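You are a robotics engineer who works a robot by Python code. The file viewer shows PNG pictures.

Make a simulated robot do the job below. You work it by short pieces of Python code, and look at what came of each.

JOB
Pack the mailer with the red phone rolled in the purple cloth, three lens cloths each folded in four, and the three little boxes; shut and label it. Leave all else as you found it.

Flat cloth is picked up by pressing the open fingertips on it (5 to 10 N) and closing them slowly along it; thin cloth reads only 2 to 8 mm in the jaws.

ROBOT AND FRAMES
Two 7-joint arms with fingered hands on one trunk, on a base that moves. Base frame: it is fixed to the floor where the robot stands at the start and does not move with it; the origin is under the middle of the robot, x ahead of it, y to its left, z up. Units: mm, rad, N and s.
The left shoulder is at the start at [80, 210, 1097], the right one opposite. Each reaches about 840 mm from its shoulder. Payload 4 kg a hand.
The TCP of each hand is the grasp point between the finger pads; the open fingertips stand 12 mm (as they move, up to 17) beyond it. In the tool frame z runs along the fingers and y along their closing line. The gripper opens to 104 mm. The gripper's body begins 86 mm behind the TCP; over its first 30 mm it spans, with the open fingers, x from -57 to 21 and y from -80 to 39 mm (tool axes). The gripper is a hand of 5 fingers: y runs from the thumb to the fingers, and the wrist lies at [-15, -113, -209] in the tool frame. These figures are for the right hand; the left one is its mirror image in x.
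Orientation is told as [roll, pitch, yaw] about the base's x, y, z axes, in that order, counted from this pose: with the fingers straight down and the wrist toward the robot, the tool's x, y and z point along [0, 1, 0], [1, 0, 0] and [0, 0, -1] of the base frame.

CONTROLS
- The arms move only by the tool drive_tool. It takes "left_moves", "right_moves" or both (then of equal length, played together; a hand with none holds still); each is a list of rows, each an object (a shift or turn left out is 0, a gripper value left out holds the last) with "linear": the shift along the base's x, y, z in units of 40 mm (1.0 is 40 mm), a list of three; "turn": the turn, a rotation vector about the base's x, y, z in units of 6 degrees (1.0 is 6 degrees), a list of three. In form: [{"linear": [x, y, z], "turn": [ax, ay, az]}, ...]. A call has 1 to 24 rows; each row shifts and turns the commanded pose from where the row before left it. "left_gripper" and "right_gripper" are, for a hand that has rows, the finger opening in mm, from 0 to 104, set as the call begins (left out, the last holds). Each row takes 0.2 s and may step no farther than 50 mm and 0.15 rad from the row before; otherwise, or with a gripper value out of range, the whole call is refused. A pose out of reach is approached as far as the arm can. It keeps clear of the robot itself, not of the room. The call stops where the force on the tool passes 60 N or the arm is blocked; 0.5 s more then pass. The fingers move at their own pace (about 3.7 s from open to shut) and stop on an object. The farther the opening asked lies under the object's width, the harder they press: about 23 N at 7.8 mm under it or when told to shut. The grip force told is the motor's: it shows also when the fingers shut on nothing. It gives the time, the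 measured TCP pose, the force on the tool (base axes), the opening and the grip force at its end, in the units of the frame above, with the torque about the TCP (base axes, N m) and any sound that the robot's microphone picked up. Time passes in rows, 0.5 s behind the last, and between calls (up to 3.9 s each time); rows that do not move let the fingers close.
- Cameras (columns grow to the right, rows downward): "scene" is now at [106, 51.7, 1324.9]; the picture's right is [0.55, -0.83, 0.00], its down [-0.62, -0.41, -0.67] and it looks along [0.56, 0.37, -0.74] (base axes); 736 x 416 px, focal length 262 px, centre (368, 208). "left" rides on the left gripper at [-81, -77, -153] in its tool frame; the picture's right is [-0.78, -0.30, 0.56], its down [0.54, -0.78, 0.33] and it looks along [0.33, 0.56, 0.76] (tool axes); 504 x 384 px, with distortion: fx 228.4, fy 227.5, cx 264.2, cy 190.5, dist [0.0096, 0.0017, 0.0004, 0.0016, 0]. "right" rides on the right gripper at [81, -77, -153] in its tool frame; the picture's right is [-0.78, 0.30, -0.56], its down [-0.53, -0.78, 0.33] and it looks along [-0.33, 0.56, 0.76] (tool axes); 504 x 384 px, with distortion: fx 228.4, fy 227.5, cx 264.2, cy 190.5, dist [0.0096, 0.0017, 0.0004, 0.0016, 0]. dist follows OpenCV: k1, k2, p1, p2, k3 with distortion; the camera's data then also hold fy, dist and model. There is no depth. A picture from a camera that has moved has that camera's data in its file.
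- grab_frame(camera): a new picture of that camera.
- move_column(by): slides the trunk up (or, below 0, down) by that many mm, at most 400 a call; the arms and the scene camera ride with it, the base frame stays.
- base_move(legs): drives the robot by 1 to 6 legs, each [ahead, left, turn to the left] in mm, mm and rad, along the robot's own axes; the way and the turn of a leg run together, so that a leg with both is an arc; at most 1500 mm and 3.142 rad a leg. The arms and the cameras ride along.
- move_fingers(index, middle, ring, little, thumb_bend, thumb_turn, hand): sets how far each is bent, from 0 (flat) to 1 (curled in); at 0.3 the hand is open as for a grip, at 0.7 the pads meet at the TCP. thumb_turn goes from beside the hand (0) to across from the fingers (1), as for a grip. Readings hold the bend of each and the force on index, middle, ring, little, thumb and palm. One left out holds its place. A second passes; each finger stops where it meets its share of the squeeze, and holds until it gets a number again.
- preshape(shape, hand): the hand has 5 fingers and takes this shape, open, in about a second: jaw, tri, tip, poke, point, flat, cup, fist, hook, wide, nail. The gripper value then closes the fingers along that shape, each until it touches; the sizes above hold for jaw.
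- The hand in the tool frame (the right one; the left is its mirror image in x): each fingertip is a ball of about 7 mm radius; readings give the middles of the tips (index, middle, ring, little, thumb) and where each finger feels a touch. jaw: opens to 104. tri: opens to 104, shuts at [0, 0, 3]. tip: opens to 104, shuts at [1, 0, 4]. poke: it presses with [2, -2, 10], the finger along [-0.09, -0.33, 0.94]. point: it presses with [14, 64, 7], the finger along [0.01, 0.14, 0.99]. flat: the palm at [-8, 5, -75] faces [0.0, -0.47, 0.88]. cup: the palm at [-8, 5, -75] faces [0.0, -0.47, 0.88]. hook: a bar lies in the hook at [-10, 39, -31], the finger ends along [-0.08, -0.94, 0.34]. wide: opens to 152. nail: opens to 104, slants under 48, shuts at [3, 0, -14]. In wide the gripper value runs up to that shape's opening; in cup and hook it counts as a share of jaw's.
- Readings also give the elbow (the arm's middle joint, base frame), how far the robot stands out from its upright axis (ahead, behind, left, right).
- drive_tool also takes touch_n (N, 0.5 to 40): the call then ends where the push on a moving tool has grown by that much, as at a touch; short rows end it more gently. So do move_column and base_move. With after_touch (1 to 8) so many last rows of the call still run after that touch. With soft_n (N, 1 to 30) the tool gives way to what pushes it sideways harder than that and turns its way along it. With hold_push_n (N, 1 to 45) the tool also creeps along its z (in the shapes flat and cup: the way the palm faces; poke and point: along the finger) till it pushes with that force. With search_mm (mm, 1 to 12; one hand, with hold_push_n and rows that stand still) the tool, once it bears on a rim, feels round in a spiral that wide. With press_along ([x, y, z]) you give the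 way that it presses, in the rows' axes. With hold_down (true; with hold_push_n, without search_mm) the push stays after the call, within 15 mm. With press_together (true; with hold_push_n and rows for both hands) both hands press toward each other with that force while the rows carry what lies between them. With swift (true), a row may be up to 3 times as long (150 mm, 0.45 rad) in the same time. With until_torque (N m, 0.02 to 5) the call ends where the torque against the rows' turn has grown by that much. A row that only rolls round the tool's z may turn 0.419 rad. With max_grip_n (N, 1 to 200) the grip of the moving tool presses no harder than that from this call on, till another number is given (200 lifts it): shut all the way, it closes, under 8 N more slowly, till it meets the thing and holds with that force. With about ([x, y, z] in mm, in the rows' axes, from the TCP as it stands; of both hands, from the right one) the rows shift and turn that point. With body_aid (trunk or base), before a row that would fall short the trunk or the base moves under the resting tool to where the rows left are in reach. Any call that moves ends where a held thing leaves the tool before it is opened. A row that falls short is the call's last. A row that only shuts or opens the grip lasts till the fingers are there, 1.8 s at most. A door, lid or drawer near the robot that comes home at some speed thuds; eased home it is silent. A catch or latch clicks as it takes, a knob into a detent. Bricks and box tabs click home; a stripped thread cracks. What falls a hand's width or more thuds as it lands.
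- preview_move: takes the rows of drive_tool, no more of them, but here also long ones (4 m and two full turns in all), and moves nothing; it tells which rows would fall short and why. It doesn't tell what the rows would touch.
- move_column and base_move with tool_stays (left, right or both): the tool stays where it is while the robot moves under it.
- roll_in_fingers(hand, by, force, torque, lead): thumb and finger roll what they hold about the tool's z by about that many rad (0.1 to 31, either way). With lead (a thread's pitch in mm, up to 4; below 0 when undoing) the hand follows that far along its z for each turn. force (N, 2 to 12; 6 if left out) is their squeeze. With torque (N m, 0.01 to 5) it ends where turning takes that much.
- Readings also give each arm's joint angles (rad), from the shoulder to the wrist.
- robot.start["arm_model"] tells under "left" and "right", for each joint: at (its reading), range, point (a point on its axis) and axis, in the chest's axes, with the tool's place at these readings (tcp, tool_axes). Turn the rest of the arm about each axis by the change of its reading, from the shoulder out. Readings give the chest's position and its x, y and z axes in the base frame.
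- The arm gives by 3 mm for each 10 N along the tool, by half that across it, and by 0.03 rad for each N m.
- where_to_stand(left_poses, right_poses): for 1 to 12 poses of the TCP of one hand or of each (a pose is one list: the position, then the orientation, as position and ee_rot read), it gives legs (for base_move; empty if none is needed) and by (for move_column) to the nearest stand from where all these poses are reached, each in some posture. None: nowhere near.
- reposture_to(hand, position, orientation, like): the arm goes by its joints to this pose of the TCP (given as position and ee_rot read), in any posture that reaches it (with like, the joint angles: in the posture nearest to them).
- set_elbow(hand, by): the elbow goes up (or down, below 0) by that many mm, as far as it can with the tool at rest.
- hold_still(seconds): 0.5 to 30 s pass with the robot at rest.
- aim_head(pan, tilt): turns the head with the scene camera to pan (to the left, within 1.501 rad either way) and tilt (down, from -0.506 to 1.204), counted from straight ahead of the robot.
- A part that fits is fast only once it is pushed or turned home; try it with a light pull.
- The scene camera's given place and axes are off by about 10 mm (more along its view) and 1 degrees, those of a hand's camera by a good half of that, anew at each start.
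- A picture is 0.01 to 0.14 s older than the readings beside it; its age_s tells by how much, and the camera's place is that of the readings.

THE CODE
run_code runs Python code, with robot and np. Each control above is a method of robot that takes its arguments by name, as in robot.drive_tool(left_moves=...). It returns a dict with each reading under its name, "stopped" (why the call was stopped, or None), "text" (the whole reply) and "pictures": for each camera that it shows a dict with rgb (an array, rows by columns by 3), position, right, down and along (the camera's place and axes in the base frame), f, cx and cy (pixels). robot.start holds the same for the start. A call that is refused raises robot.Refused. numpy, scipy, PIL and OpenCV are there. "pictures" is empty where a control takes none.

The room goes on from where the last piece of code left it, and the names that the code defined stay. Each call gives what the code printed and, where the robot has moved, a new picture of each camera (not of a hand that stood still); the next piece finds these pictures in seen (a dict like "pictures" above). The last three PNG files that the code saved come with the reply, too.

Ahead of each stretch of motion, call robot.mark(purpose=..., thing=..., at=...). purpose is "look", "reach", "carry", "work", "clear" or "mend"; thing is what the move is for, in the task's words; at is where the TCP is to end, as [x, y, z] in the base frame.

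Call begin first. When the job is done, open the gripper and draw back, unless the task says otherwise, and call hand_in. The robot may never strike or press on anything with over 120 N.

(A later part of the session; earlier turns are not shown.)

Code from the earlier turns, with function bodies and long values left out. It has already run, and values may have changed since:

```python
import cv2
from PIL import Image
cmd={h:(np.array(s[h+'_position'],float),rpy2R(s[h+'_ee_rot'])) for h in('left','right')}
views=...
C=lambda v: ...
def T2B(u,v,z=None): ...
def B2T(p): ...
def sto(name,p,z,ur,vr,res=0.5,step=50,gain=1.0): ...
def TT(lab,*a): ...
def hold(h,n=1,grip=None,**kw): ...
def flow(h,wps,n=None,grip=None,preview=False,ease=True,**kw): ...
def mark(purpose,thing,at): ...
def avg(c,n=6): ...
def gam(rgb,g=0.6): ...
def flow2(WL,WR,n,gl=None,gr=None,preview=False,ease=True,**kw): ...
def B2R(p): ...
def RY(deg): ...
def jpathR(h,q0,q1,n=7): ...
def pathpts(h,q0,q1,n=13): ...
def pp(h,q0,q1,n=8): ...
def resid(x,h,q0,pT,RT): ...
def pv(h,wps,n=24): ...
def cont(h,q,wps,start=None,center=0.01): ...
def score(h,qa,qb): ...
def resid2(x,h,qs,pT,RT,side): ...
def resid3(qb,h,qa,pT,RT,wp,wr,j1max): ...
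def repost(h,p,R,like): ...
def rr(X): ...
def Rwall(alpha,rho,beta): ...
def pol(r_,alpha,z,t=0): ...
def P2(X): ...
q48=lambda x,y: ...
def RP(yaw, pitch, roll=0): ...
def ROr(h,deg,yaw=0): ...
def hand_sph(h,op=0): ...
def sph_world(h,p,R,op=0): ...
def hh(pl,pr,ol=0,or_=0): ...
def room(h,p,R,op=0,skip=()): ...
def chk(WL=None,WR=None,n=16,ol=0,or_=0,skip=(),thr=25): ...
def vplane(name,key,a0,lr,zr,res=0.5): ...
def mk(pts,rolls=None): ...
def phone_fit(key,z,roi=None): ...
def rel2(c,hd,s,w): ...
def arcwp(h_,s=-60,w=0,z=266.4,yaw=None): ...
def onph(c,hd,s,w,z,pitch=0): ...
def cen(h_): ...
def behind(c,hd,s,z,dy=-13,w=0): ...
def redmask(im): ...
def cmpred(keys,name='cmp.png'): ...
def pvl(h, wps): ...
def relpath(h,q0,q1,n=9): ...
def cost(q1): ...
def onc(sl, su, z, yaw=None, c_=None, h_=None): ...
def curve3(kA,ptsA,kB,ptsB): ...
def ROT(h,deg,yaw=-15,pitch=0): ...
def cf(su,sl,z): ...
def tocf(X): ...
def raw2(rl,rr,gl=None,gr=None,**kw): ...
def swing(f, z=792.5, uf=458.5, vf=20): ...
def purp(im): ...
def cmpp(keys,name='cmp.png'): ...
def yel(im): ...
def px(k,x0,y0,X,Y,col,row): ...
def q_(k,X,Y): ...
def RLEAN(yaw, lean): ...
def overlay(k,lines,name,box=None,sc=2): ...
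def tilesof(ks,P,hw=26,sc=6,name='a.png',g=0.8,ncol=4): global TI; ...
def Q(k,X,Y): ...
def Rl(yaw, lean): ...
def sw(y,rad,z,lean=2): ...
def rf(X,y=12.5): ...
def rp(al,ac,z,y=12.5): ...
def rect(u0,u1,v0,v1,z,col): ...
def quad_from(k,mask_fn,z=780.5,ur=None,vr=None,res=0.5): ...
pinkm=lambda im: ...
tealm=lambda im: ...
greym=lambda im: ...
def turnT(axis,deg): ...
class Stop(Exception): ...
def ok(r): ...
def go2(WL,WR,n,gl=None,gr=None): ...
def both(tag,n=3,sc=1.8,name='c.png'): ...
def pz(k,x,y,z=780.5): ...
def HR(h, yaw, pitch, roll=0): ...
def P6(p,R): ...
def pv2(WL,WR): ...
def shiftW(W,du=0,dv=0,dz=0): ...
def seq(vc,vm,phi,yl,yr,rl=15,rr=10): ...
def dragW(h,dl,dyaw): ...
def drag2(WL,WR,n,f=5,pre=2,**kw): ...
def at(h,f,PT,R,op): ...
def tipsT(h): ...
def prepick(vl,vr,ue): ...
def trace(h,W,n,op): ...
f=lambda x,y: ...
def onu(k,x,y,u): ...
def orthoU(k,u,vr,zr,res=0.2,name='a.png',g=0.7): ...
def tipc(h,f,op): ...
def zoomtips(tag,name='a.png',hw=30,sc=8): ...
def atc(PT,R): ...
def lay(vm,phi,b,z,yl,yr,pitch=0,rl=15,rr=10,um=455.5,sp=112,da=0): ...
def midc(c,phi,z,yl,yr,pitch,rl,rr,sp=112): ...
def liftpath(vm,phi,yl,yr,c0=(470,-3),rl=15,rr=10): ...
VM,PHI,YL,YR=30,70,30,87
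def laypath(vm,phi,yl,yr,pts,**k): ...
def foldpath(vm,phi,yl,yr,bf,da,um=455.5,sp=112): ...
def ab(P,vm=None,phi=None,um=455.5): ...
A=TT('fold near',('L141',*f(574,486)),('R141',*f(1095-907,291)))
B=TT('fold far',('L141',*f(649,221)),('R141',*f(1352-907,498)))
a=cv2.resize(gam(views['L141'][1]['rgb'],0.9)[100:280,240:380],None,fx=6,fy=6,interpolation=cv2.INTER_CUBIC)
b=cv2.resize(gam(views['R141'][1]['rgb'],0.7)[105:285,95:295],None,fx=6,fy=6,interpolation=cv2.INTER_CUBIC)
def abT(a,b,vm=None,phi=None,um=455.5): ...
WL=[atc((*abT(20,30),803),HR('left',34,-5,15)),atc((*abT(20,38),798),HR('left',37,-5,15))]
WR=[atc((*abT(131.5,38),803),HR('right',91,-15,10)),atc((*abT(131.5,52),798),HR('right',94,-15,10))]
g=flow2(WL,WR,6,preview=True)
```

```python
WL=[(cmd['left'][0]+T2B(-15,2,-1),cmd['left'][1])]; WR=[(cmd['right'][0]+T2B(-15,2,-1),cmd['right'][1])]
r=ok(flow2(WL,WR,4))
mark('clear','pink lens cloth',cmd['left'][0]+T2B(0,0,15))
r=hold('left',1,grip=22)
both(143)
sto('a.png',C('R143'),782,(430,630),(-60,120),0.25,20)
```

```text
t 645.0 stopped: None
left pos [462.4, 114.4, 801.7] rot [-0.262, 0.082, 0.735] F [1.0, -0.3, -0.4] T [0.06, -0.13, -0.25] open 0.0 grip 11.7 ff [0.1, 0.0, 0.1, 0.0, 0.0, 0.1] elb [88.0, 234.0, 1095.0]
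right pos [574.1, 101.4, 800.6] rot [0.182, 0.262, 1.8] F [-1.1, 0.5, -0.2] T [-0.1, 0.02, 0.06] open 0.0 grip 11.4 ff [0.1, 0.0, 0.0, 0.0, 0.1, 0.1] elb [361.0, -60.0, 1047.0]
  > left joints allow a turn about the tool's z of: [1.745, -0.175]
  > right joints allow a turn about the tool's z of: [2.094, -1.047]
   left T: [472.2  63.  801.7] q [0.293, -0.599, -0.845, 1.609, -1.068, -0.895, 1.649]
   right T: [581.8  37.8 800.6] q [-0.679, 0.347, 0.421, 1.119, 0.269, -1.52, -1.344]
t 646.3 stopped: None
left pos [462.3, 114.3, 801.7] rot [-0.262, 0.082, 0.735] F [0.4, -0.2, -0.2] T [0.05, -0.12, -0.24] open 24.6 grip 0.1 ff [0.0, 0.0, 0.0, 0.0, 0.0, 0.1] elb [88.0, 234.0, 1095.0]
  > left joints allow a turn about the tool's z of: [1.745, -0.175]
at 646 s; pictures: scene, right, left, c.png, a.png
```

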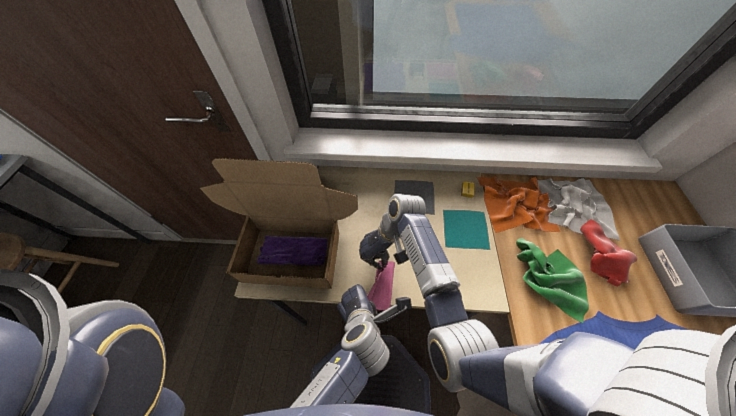

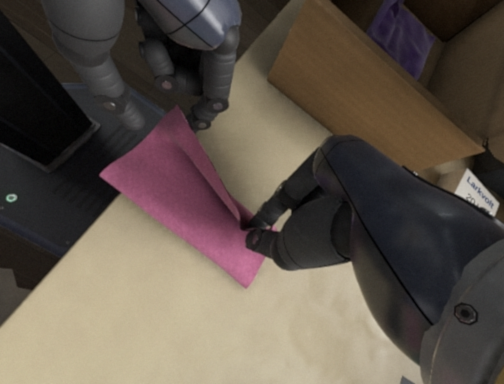

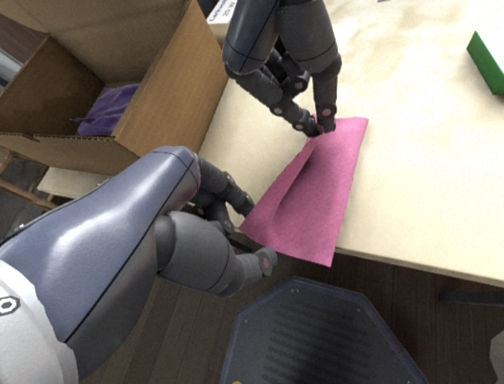

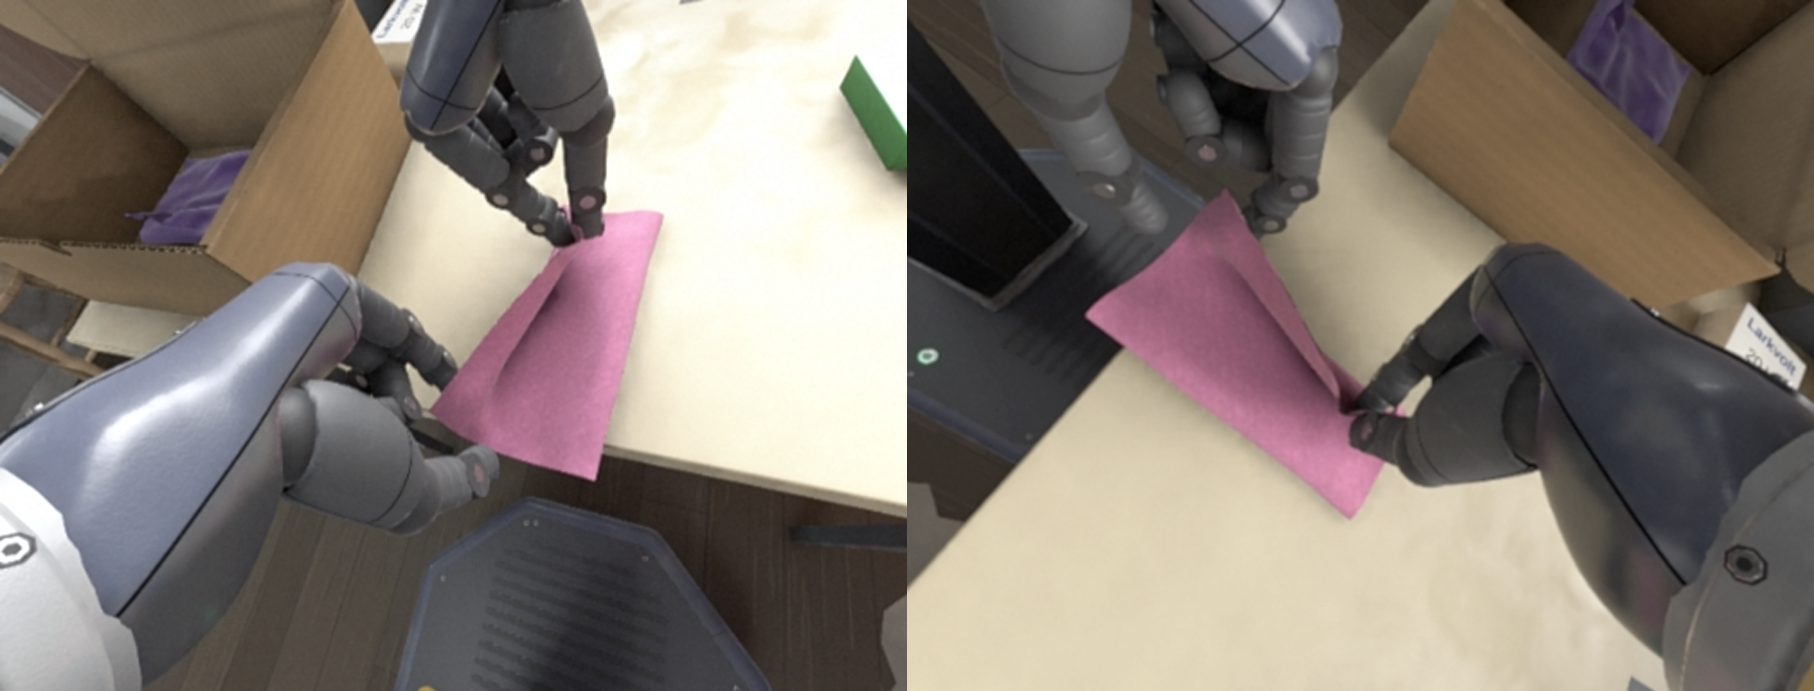

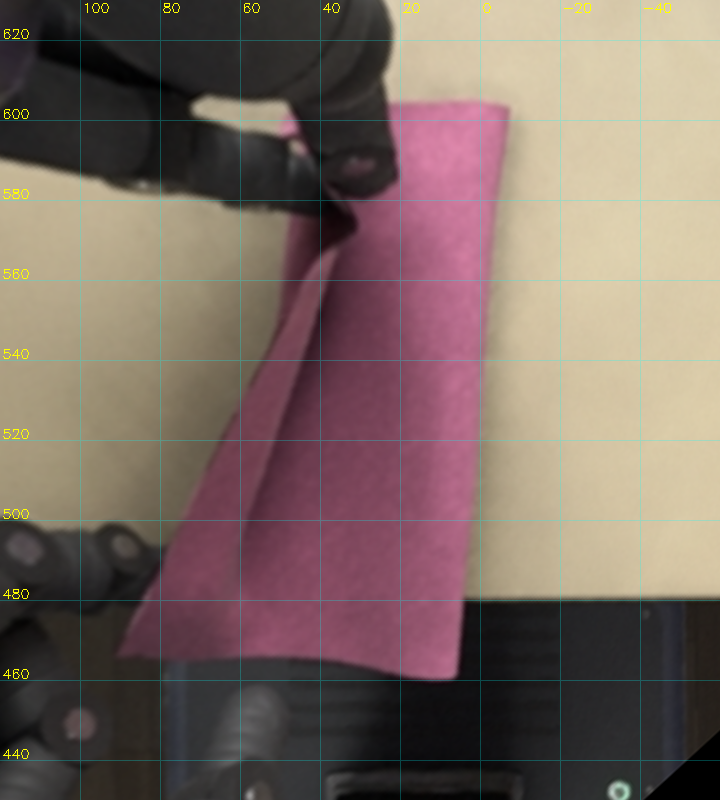

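```python
A=TT('corner',('L143',*f(432,410)),('R143',*f(1226-907,190)))
B=TT('fold near',('L143',*f(597,480)),('R143',*f(1087-907,315)))
Cc=TT('fold far',('L143',*f(662,213)),('R143',*f(1351-907,518)))
print(np.linalg.norm(A-B),np.linalg.norm(B-Cc),[tipsT(h) for h in cmd])
a=cv2.resize(gam(views['L143'][1]['rgb'],0.9)[100:280,225:385],None,fx=5,fy=5,interpolation=cv2.INTER_CUBIC)
b=cv2.resize(gam(views['R143'][1]['rgb'],0.7)[100:295,90:290],None,fx=5,fy=5,interpolation=cv2.INTER_CUBIC)[:900]
Image.fromarray(np.hstack([a,b])).save('b.png')
```

```text
corner [473.7  82.3 800.4] [0.6, 0.6]
fold near [461.6   6.4 782.7] [0.3, 0.3]
fold far [602.7  -5.8 784.1] [0.5, 0.5]
78.82628132213863 141.65685711271226 [(array([487.7,  71.8, 796.9]), array([456.7,  50.4, 800.6])), (array([578.6,  38.5, 796. ]), array([583. ,  27.1, 798.8]))]
at 646 s; pictures: b.png
```

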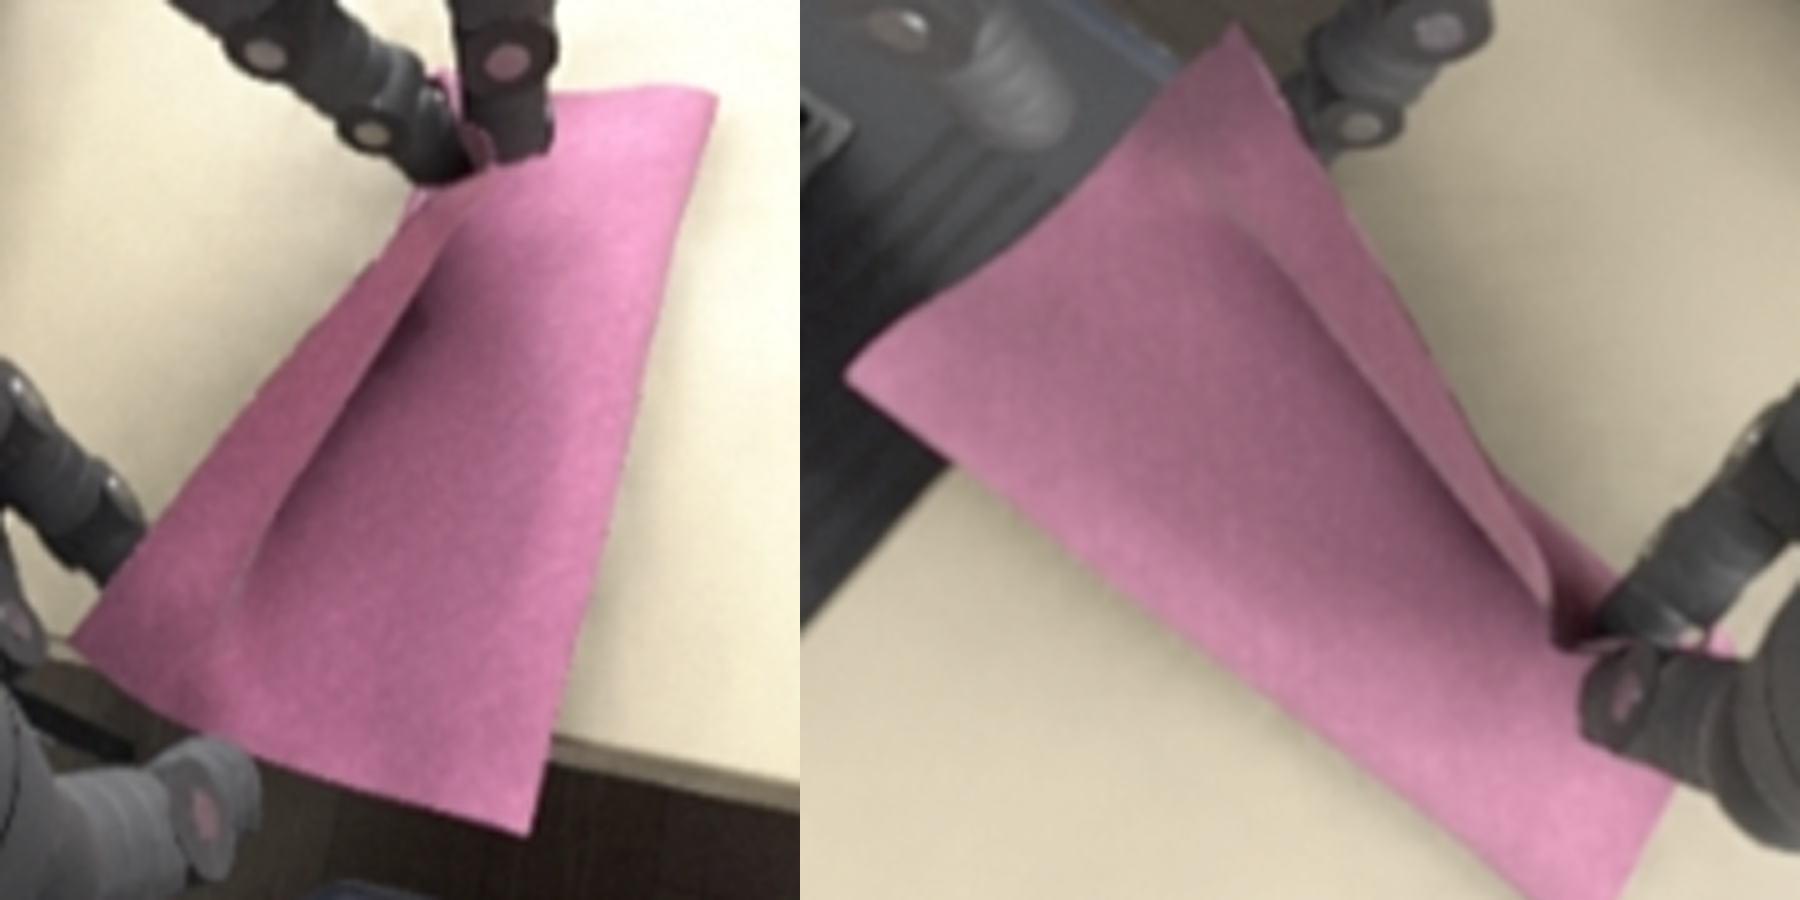

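```python
R1=HR('left',46,-12,22)
W=[at('left','index',(488,72,797.5),HR('left',43,-12,20),16),at('left','index',(488,72,797.5),R1,0)]
chk(W,None,6,10,0); g=flow('left',W,6,preview=True,ease=False)
if g:
    mark('mend','pink lens cloth',W[-1][0])
    r=ok(flow('left',W,6,grip=0,ease=False,max_grip_n=12))
    both(144); zoomtips(144)
```

```text
hand-hand min (22, 25, 25) row 5 | tcp dist [113, 113, 110, 106]
   left {'table': ((4, 2), 6)}
   right {'table': ((6, 1), 0)}
6 rows, max step 6 mm 0.037 rad: every row is in reach
t 648.0 stopped: None
left pos [470.0, 123.2, 802.7] rot [-0.386, 0.19, 0.829] F [0.1, -0.7, 0.2] T [0.02, -0.35, 0.04] open 0.0 grip 11.6 ff [0.0, 0.0, 0.0, 0.0, 0.0, 0.1] elb [80.9, 231.0, 1100.0]
  > left joints allow a turn about the tool's z of: [3.316, -0.175]
   T: [480.7  70.9 802.7] q [0.281, -0.623, -0.724, 1.663, -0.902, -0.78, 1.653]
at 648 s; pictures: scene, left, c.png, a.png
```

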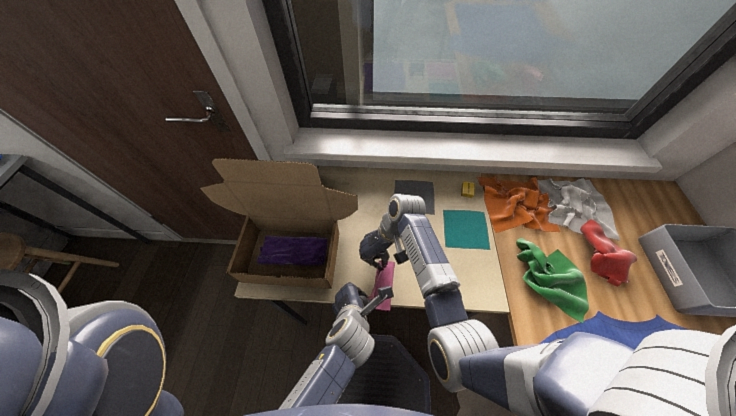

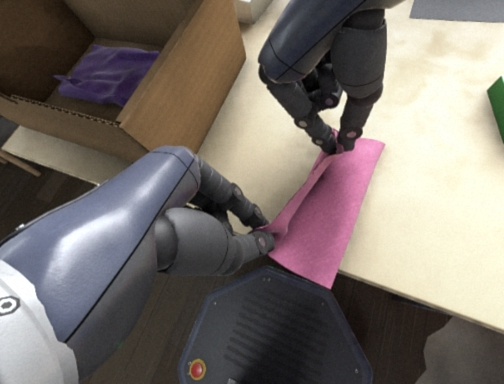

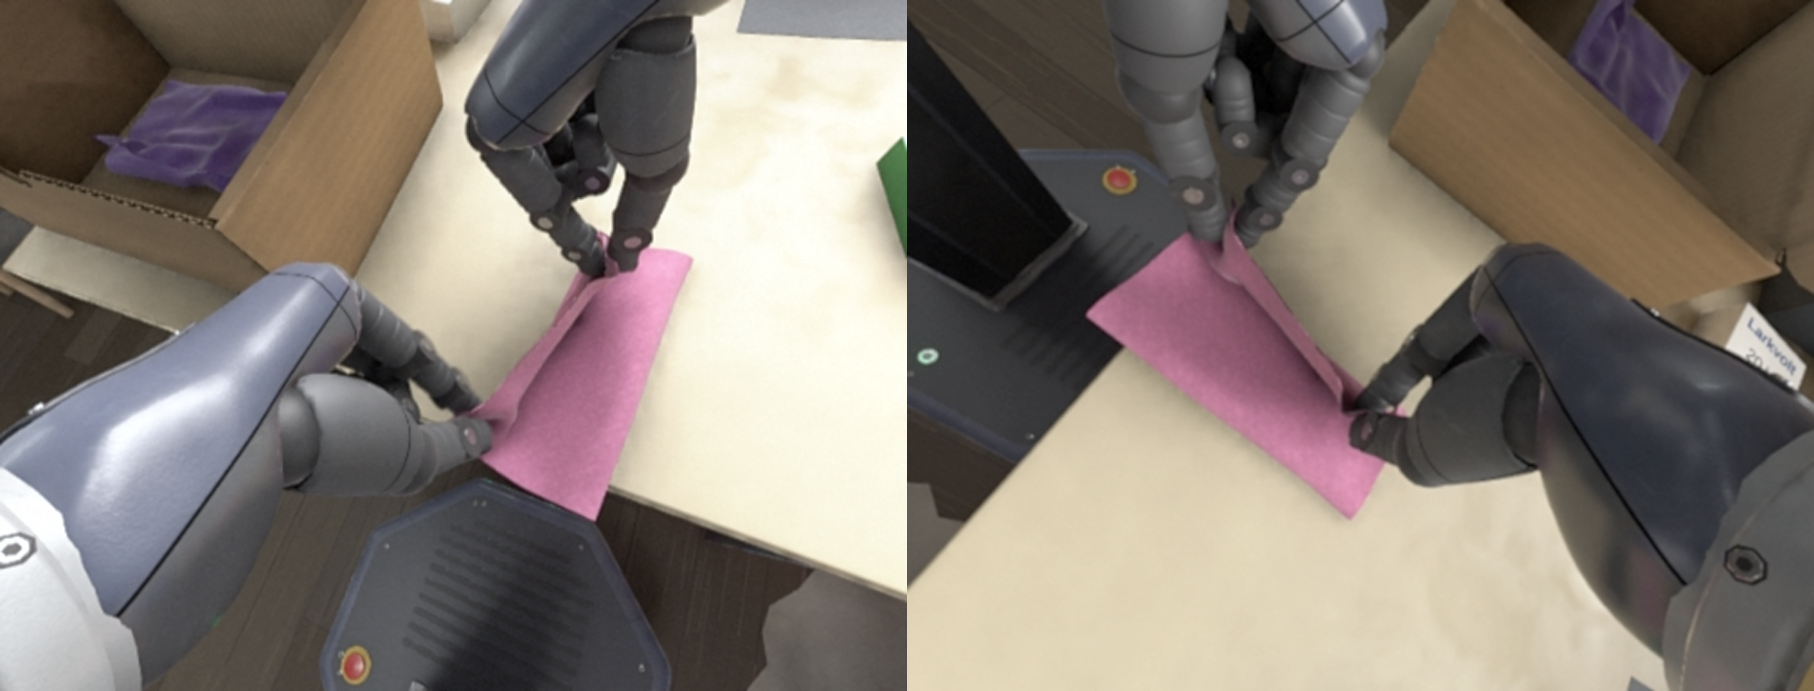

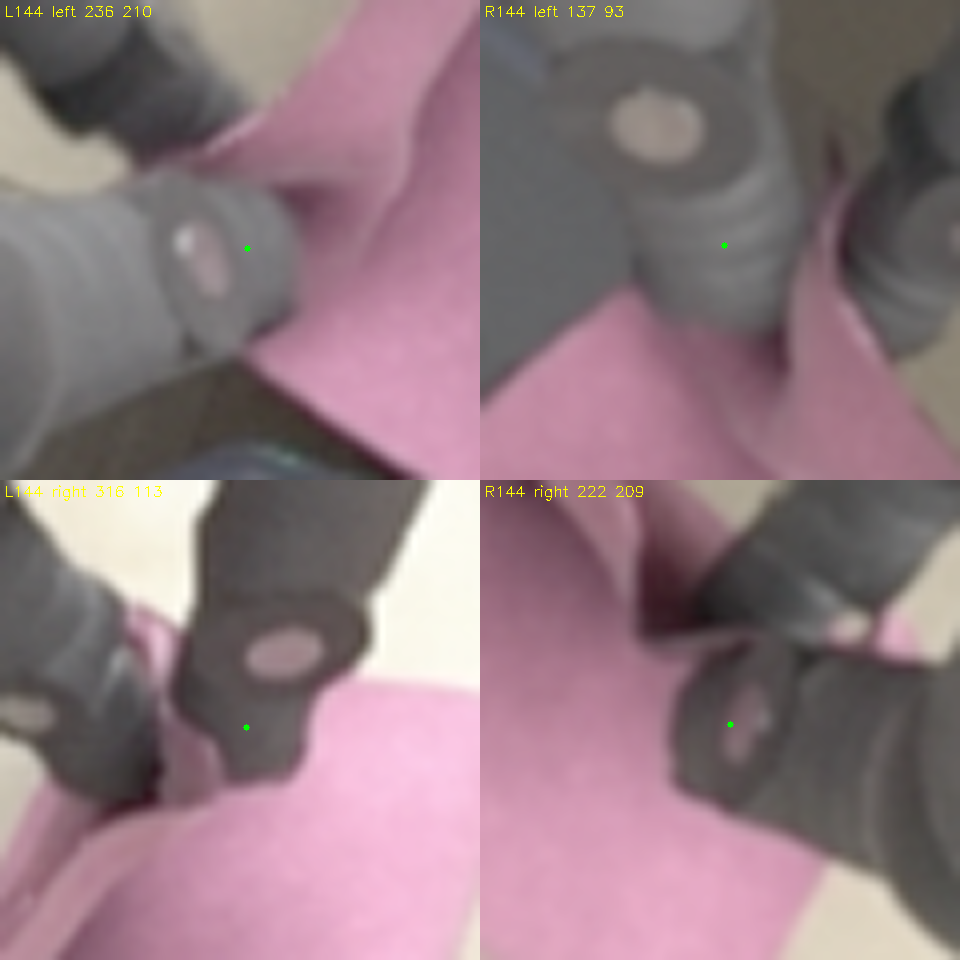

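```python
F0=np.array([461.6,6.4]); PH=85
def fr(a,b,F=None,ph=None):
    F=F0 if F is None else F; ph=PH if ph is None else ph
    f_=np.radians(ph); return F+a*np.array([np.sin(f_),-np.cos(f_)])+b*np.array([np.cos(f_),np.sin(f_)])
def unfr(P,F=None,ph=None):
    F=F0 if F is None else F; ph=PH if ph is None else ph
    f_=np.radians(ph); q=np.array(P[:2])-F; return np.array([q@[np.sin(f_),-np.cos(f_)],q@[np.cos(f_),np.sin(f_)]]).round(1)
for yl in (30,20):
    WL=[atc((*fr(14,45),828),HR('left',40,-6,20)),atc((*fr(13,0),845),HR('left',yl+3,0,18)),atc((*fr(13,-48),810),HR('left',yl,6,18))]
    WR=[atc((*fr(118,30),822),HR('right',93,-8,10)),atc((*fr(119,0),838),HR('right',92,0,10)),atc((*fr(119,-41),808),HR('right',90,6,10))]
    chk(WL,WR,12); g=flow2(WL,WR,12,preview=True)
    if g: break
if g:
    mark('mend','pink lens cloth',T2B(523,-44,812))
    r=ok(flow2(WL,WR,12)); both(145)
    sto('a.png',C('S145'),781,(420,640),(-110,110),0.3,20)
```

```text
hand-hand min (22, 25, 25) row 0 | tcp dist [106, 106, 106, 107, 108, 108, 108]
   left {'table': ((6, 1), 0)}
   right {'table': ((6, 1), 0)}
max step 15 mm 0.042 rad: left hand would fall short: row 11, 12 (row 11: the arm would meet the other arm; short by 7.0 mm and 0.017 rad; the last pose is in reach with the trunk moved by 50.0 mm; with body_aid the robot looks for a place from which the rows are in reach)
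left fingertips at the last pose, as now bent (base frame): [[479.0, 11.0, 812.0], [449.0, 25.0, 860.0], [436.0, 37.0, 862.0], [427.0, 46.0, 864.0], [468.0, 5.0, 811.0]]
right fingertips at the last pose, as now bent (base frame): [[575.0, 20.0, 808.0], [598.0, 12.0, 868.0], [615.0, 11.0, 870.0], [627.0, 11.0, 873.0], [579.0, 9.0, 806.0]]
hand-hand min (22, 25, 25) row 0 | tcp dist [106, 106, 106, 107, 108, 108, 108]
   left {'table': ((6, 1), 0)}
   right {'table': ((6, 1), 0)}
max step 19 mm 0.055 rad: every row is in reach
t 651.3 stopped: None
left pos [470.5, 10.9, 814.4] rot [-0.316, -0.105, 0.49] F [-1.4, -0.2, -0.8] T [0.22, -0.48, -0.05] open 0.0 grip 11.9 ff [0.0, 0.1, 0.1, 0.0, 0.1, 0.0] elb [118.0, 232.0, 1075.9]
right pos [577.3, 18.6, 811.3] rot [0.171, -0.101, 1.669] F [-1.9, -0.1, 1.4] T [-0.21, -0.15, -0.02] open 0.0 grip 12.0 ff [0.0, 0.0, 0.0, 0.0, 0.0, 0.1] elb [342.0, -89.0, 1039.0]
  > left joints allow a turn about the tool's z of: [1.745, 0.0]
  > right joints allow a turn about the tool's z of: [4.538, -1.745]
   left T: [468.9 -40.8 814.4] q [0.41, -0.508, -1.248, 1.374, -1.365, -0.937, 1.864]
   right T: [575.9 -44.9 811.3] q [-0.456, 0.216, 0.663, 1.211, 0.574, -1.672, -1.707]
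at 651 s; pictures: scene, right, left, c.png, a.png
```

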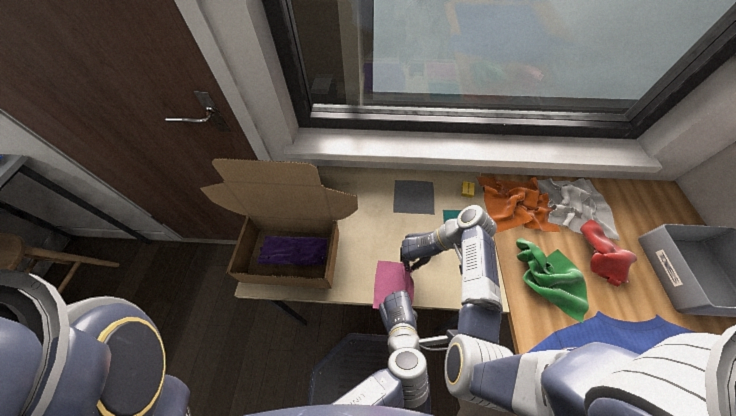

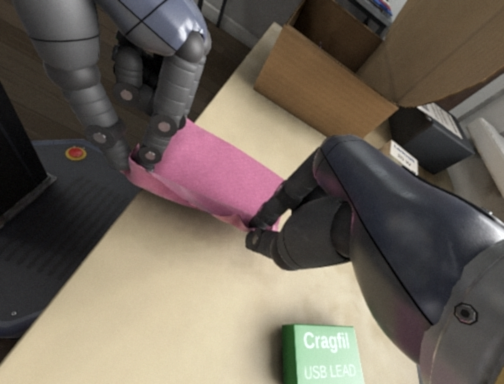

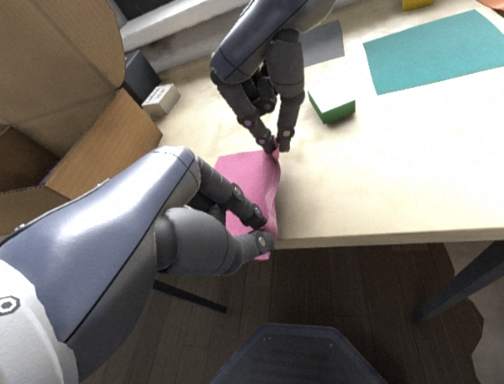

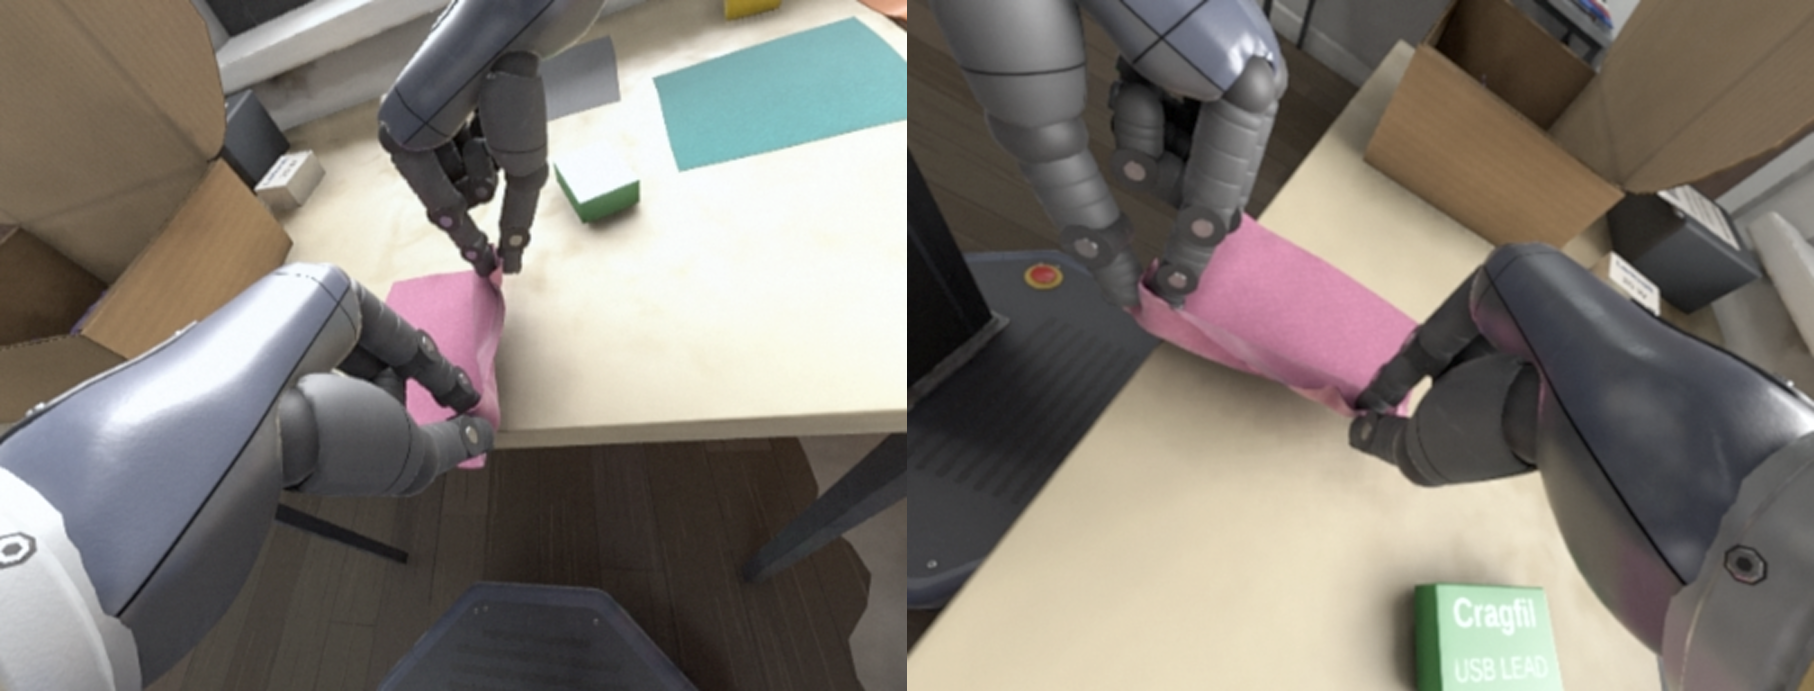

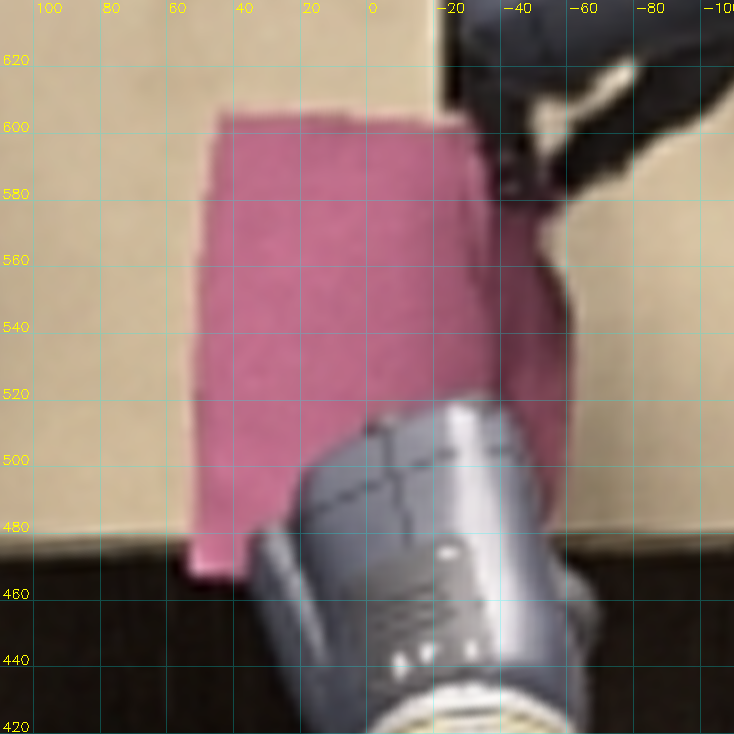

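```python
F0=np.array([462.5,-15.0]); PH=86
print(unfr(tipsT('left')[0]),unfr(tipsT('right')[0]))
def arc(pts): 
    return [atc((*fr(13,b),z),HR('left',yl,pl_,18)) for (b,z,yl,pl_),_ in pts],[atc((*fr(119,b),z),HR('right',yr,pr_,10)) for _,(b,z,yr,pr_) in pts]
WL,WR=arc([((-2,832,25,2),(-2,823,91,0)),((33,817,33,-5),(22,810,93,-10))])
chk(WL,WR,9); g=flow2(WL,WR,9,preview=True)
if g:
    mark('work','pink lens cloth',T2B(530,20,803))
    r=ok(flow2(WL,WR,9)); both(146)
    sto('a.png',C('L146'),783,(430,630),(-80,100),0.25,20)
```

```text
[ 16.2 -27.3] [112.2 -19.3]
hand-hand min (36, 7, 7) row 9 | tcp dist [108, 108, 108, 108, 108]
   left {'table': ((20, 1), 0)}
   right {'table': ((19, 1), 0)}
max step 13 mm 0.038 rad: every row is in reach
t 653.6 stopped: None
left pos [471.7, 71.4, 820.8] rot [-0.314, 0.078, 0.66] F [0.4, -1.6, 2.3] T [0.06, 0.24, -0.03] open 0.0 grip 12.0 ff [0.0, 0.0, 0.1, 0.1, 0.0, 0.0] elb [96.0, 228.0, 1091.0]
right pos [579.1, 63.3, 813.4] rot [0.18, 0.176, 1.766] F [-1.7, 0.3, -0.6] T [0.0, -0.08, 0.03] open 0.0 grip 12.4 ff [0.1, 0.0, 0.0, 0.0, 0.1, 0.0] elb [352.0, -73.0, 1043.0]
  > left joints allow a turn about the tool's z of: [1.745, -0.175]
  > right joints allow a turn about the tool's z of: [2.269, -1.92]
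   left T: [476.7  19.2 820.8] q [0.349, -0.583, -0.984, 1.6, -1.082, -0.909, 1.641]
   right T: [582.5  -0.6 813.4] q [-0.609, 0.29, 0.503, 1.218, 0.342, -1.602, -1.457]
at 654 s; pictures: scene, right, left, c.png, a.png
```

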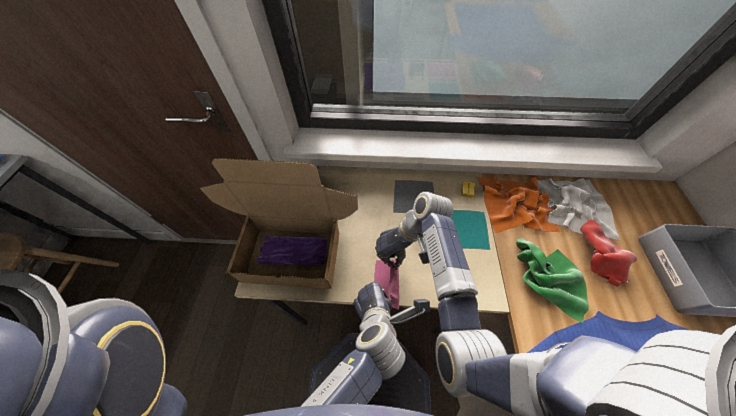

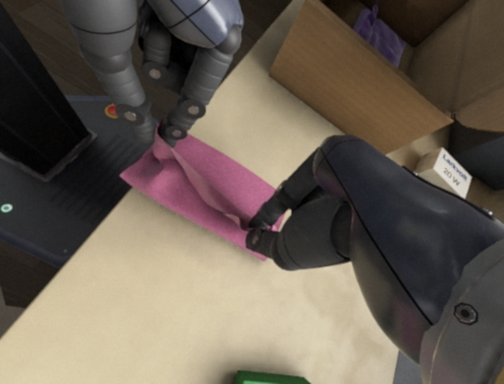

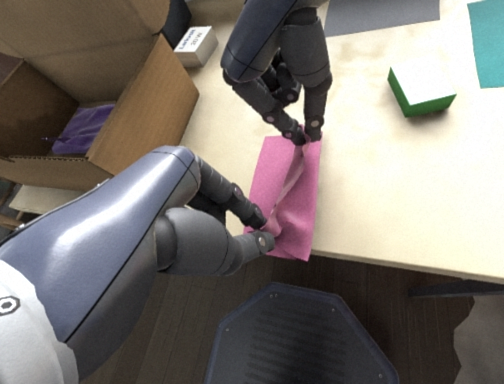

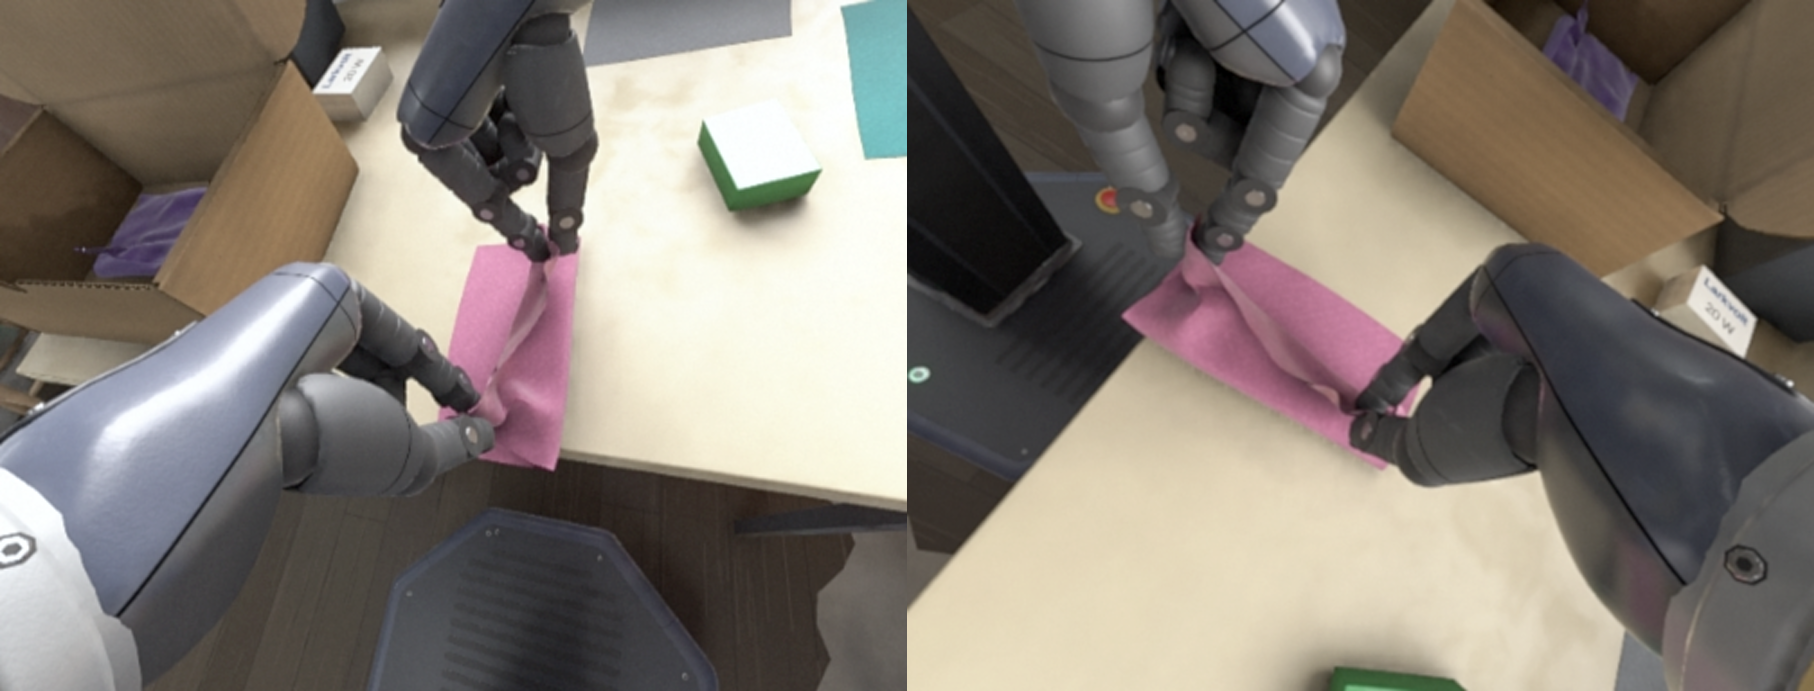

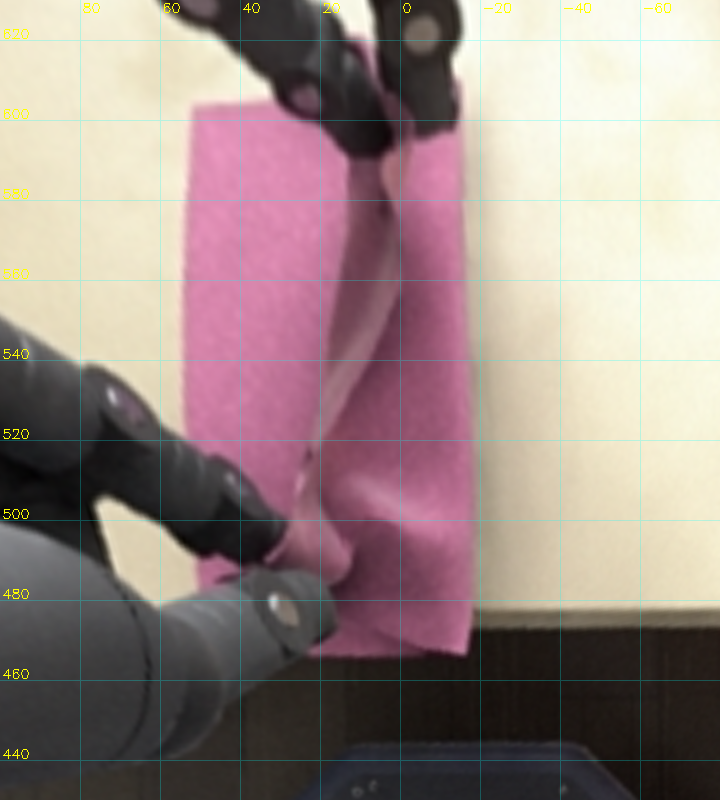

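```python
WL=[atc((475,33,807),HR('left',38,-7,18)),atc((470,41,799),HR('left',40,-8,18))]
WR=[atc((581,14,803),HR('right',96,-13,10)),atc((577,24,798),HR('right',97,-15,10))]
chk(WL,WR,6); g=flow2(WL,WR,6,preview=True)
if g:
    r=ok(flow2(WL,WR,6)); both(147)
    sto('a.png',C('L147'),783,(430,630),(-80,100),0.25,20)
```

```text
hand-hand min (29, 25, 25) row 5 | tcp dist [108, 108, 108, 109]
   left {'table': ((10, 1), 6)}
   right {'table': ((7, 1), 6)}
max step 7 mm 0.026 rad: every row is in reach
t 655.3 stopped: None
left pos [461.7, 94.8, 803.2] rot [-0.314, 0.127, 0.763] F [-0.4, -1.7, 0.9] T [0.28, -0.12, 0.04] open 0.0 grip 12.3 ff [0.0, 0.0, 0.0, 0.1, 0.0, 0.0] elb [88.0, 226.0, 1097.0]
right pos [570.0, 88.6, 801.5] rot [0.181, 0.26, 1.855] F [0.3, -0.8, 0.6] T [0.02, 0.13, 0.13] open 0.0 grip 12.0 ff [0.1, 0.0, 0.0, 0.1, 0.0, 0.0] elb [357.0, -64.0, 1045.0]
  > left joints allow a turn about the tool's z of: [1.745, -0.175]
  > right joints allow a turn about the tool's z of: [1.92, -1.222]
   left T: [469.3  43.6 803.2] q [0.335, -0.613, -0.885, 1.597, -1.058, -0.874, 1.696]
   right T: [576.3  25.5 801.5] q [-0.674, 0.328, 0.433, 1.145, 0.267, -1.559, -1.41]
at 655 s; pictures: scene, right, left, c.png, a.png
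```

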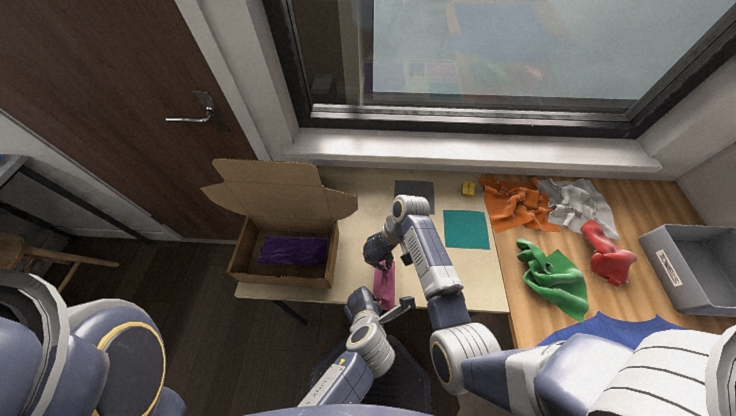

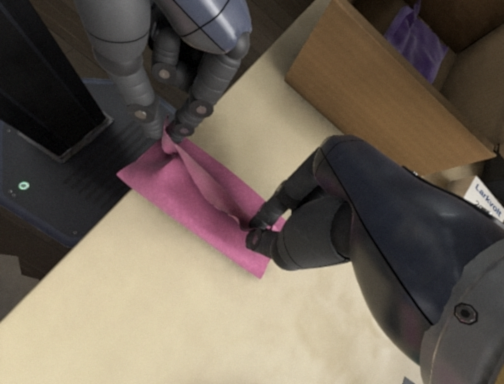

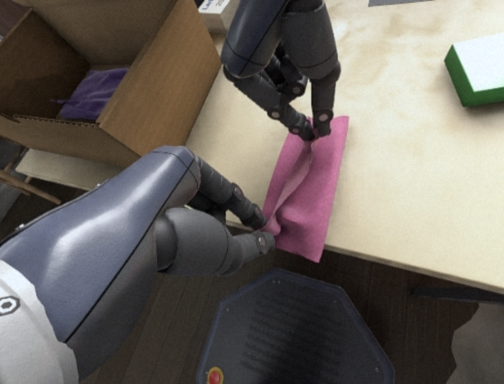

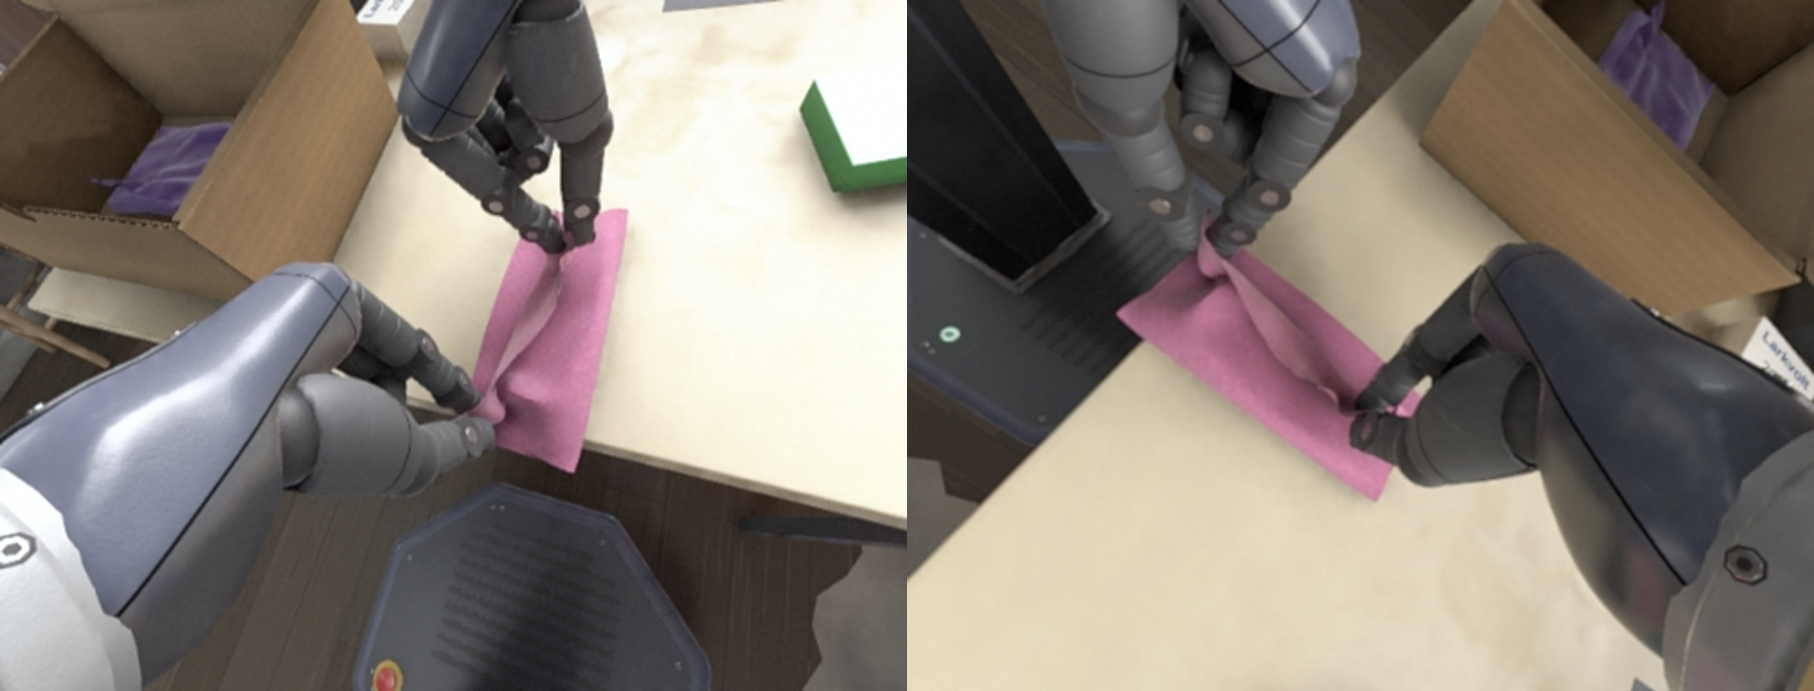

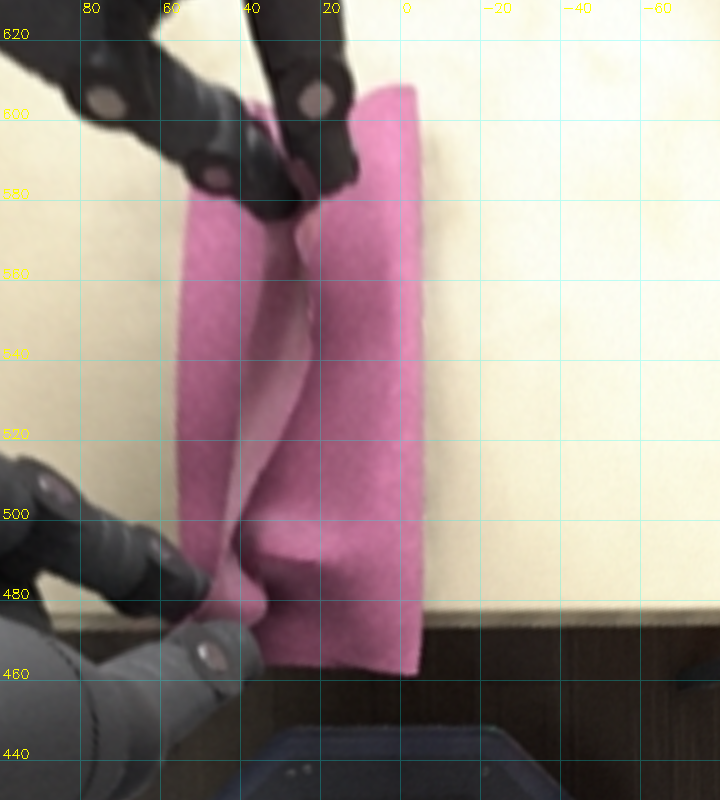

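```python
WL=[atc((471,32,808),HR('left',40,-8,18)),atc((470,23,806),HR('left',40,-8,18))]
WR=[atc((579,15,805),HR('right',97,-15,10)),atc((579,6,803),HR('right',97,-15,10))]
mark('mend','pink lens cloth',T2B(524,15,808))
r=ok(flow2(WL,WR,5)); both(148)
sto('a.png',C('L148'),783,(430,630),(-80,100),0.25,20)
```

```text
t 656.5 stopped: None
left pos [464.1, 76.8, 810.2] rot [-0.312, 0.126, 0.763] F [-0.4, 1.1, 1.4] T [-0.3, 0.0, -0.14] open 0.0 grip 11.7 ff [0.1, 0.0, 0.0, 0.1, 0.0, 0.0] elb [94.0, 219.0, 1095.0]
right pos [574.2, 70.5, 806.0] rot [0.181, 0.258, 1.855] F [-1.1, -1.2, -0.1] T [0.22, 0.11, 0.14] open 0.0 grip 11.6 ff [0.0, 0.0, 0.1, 0.0, 0.0, 0.0] elb [356.0, -69.0, 1044.0]
  > left joints allow a turn about the tool's z of: [1.745, 0.0]
  > right joints allow a turn about the tool's z of: [1.92, -1.396]
   left T: [469.7  25.4 810.2] q [0.389, -0.606, -0.979, 1.578, -1.084, -0.925, 1.716]
   right T: [578.5   7.1 806. ] q [-0.637, 0.312, 0.44, 1.18, 0.267, -1.593, -1.447]
at 657 s; pictures: scene, right, left, c.png, a.png
```

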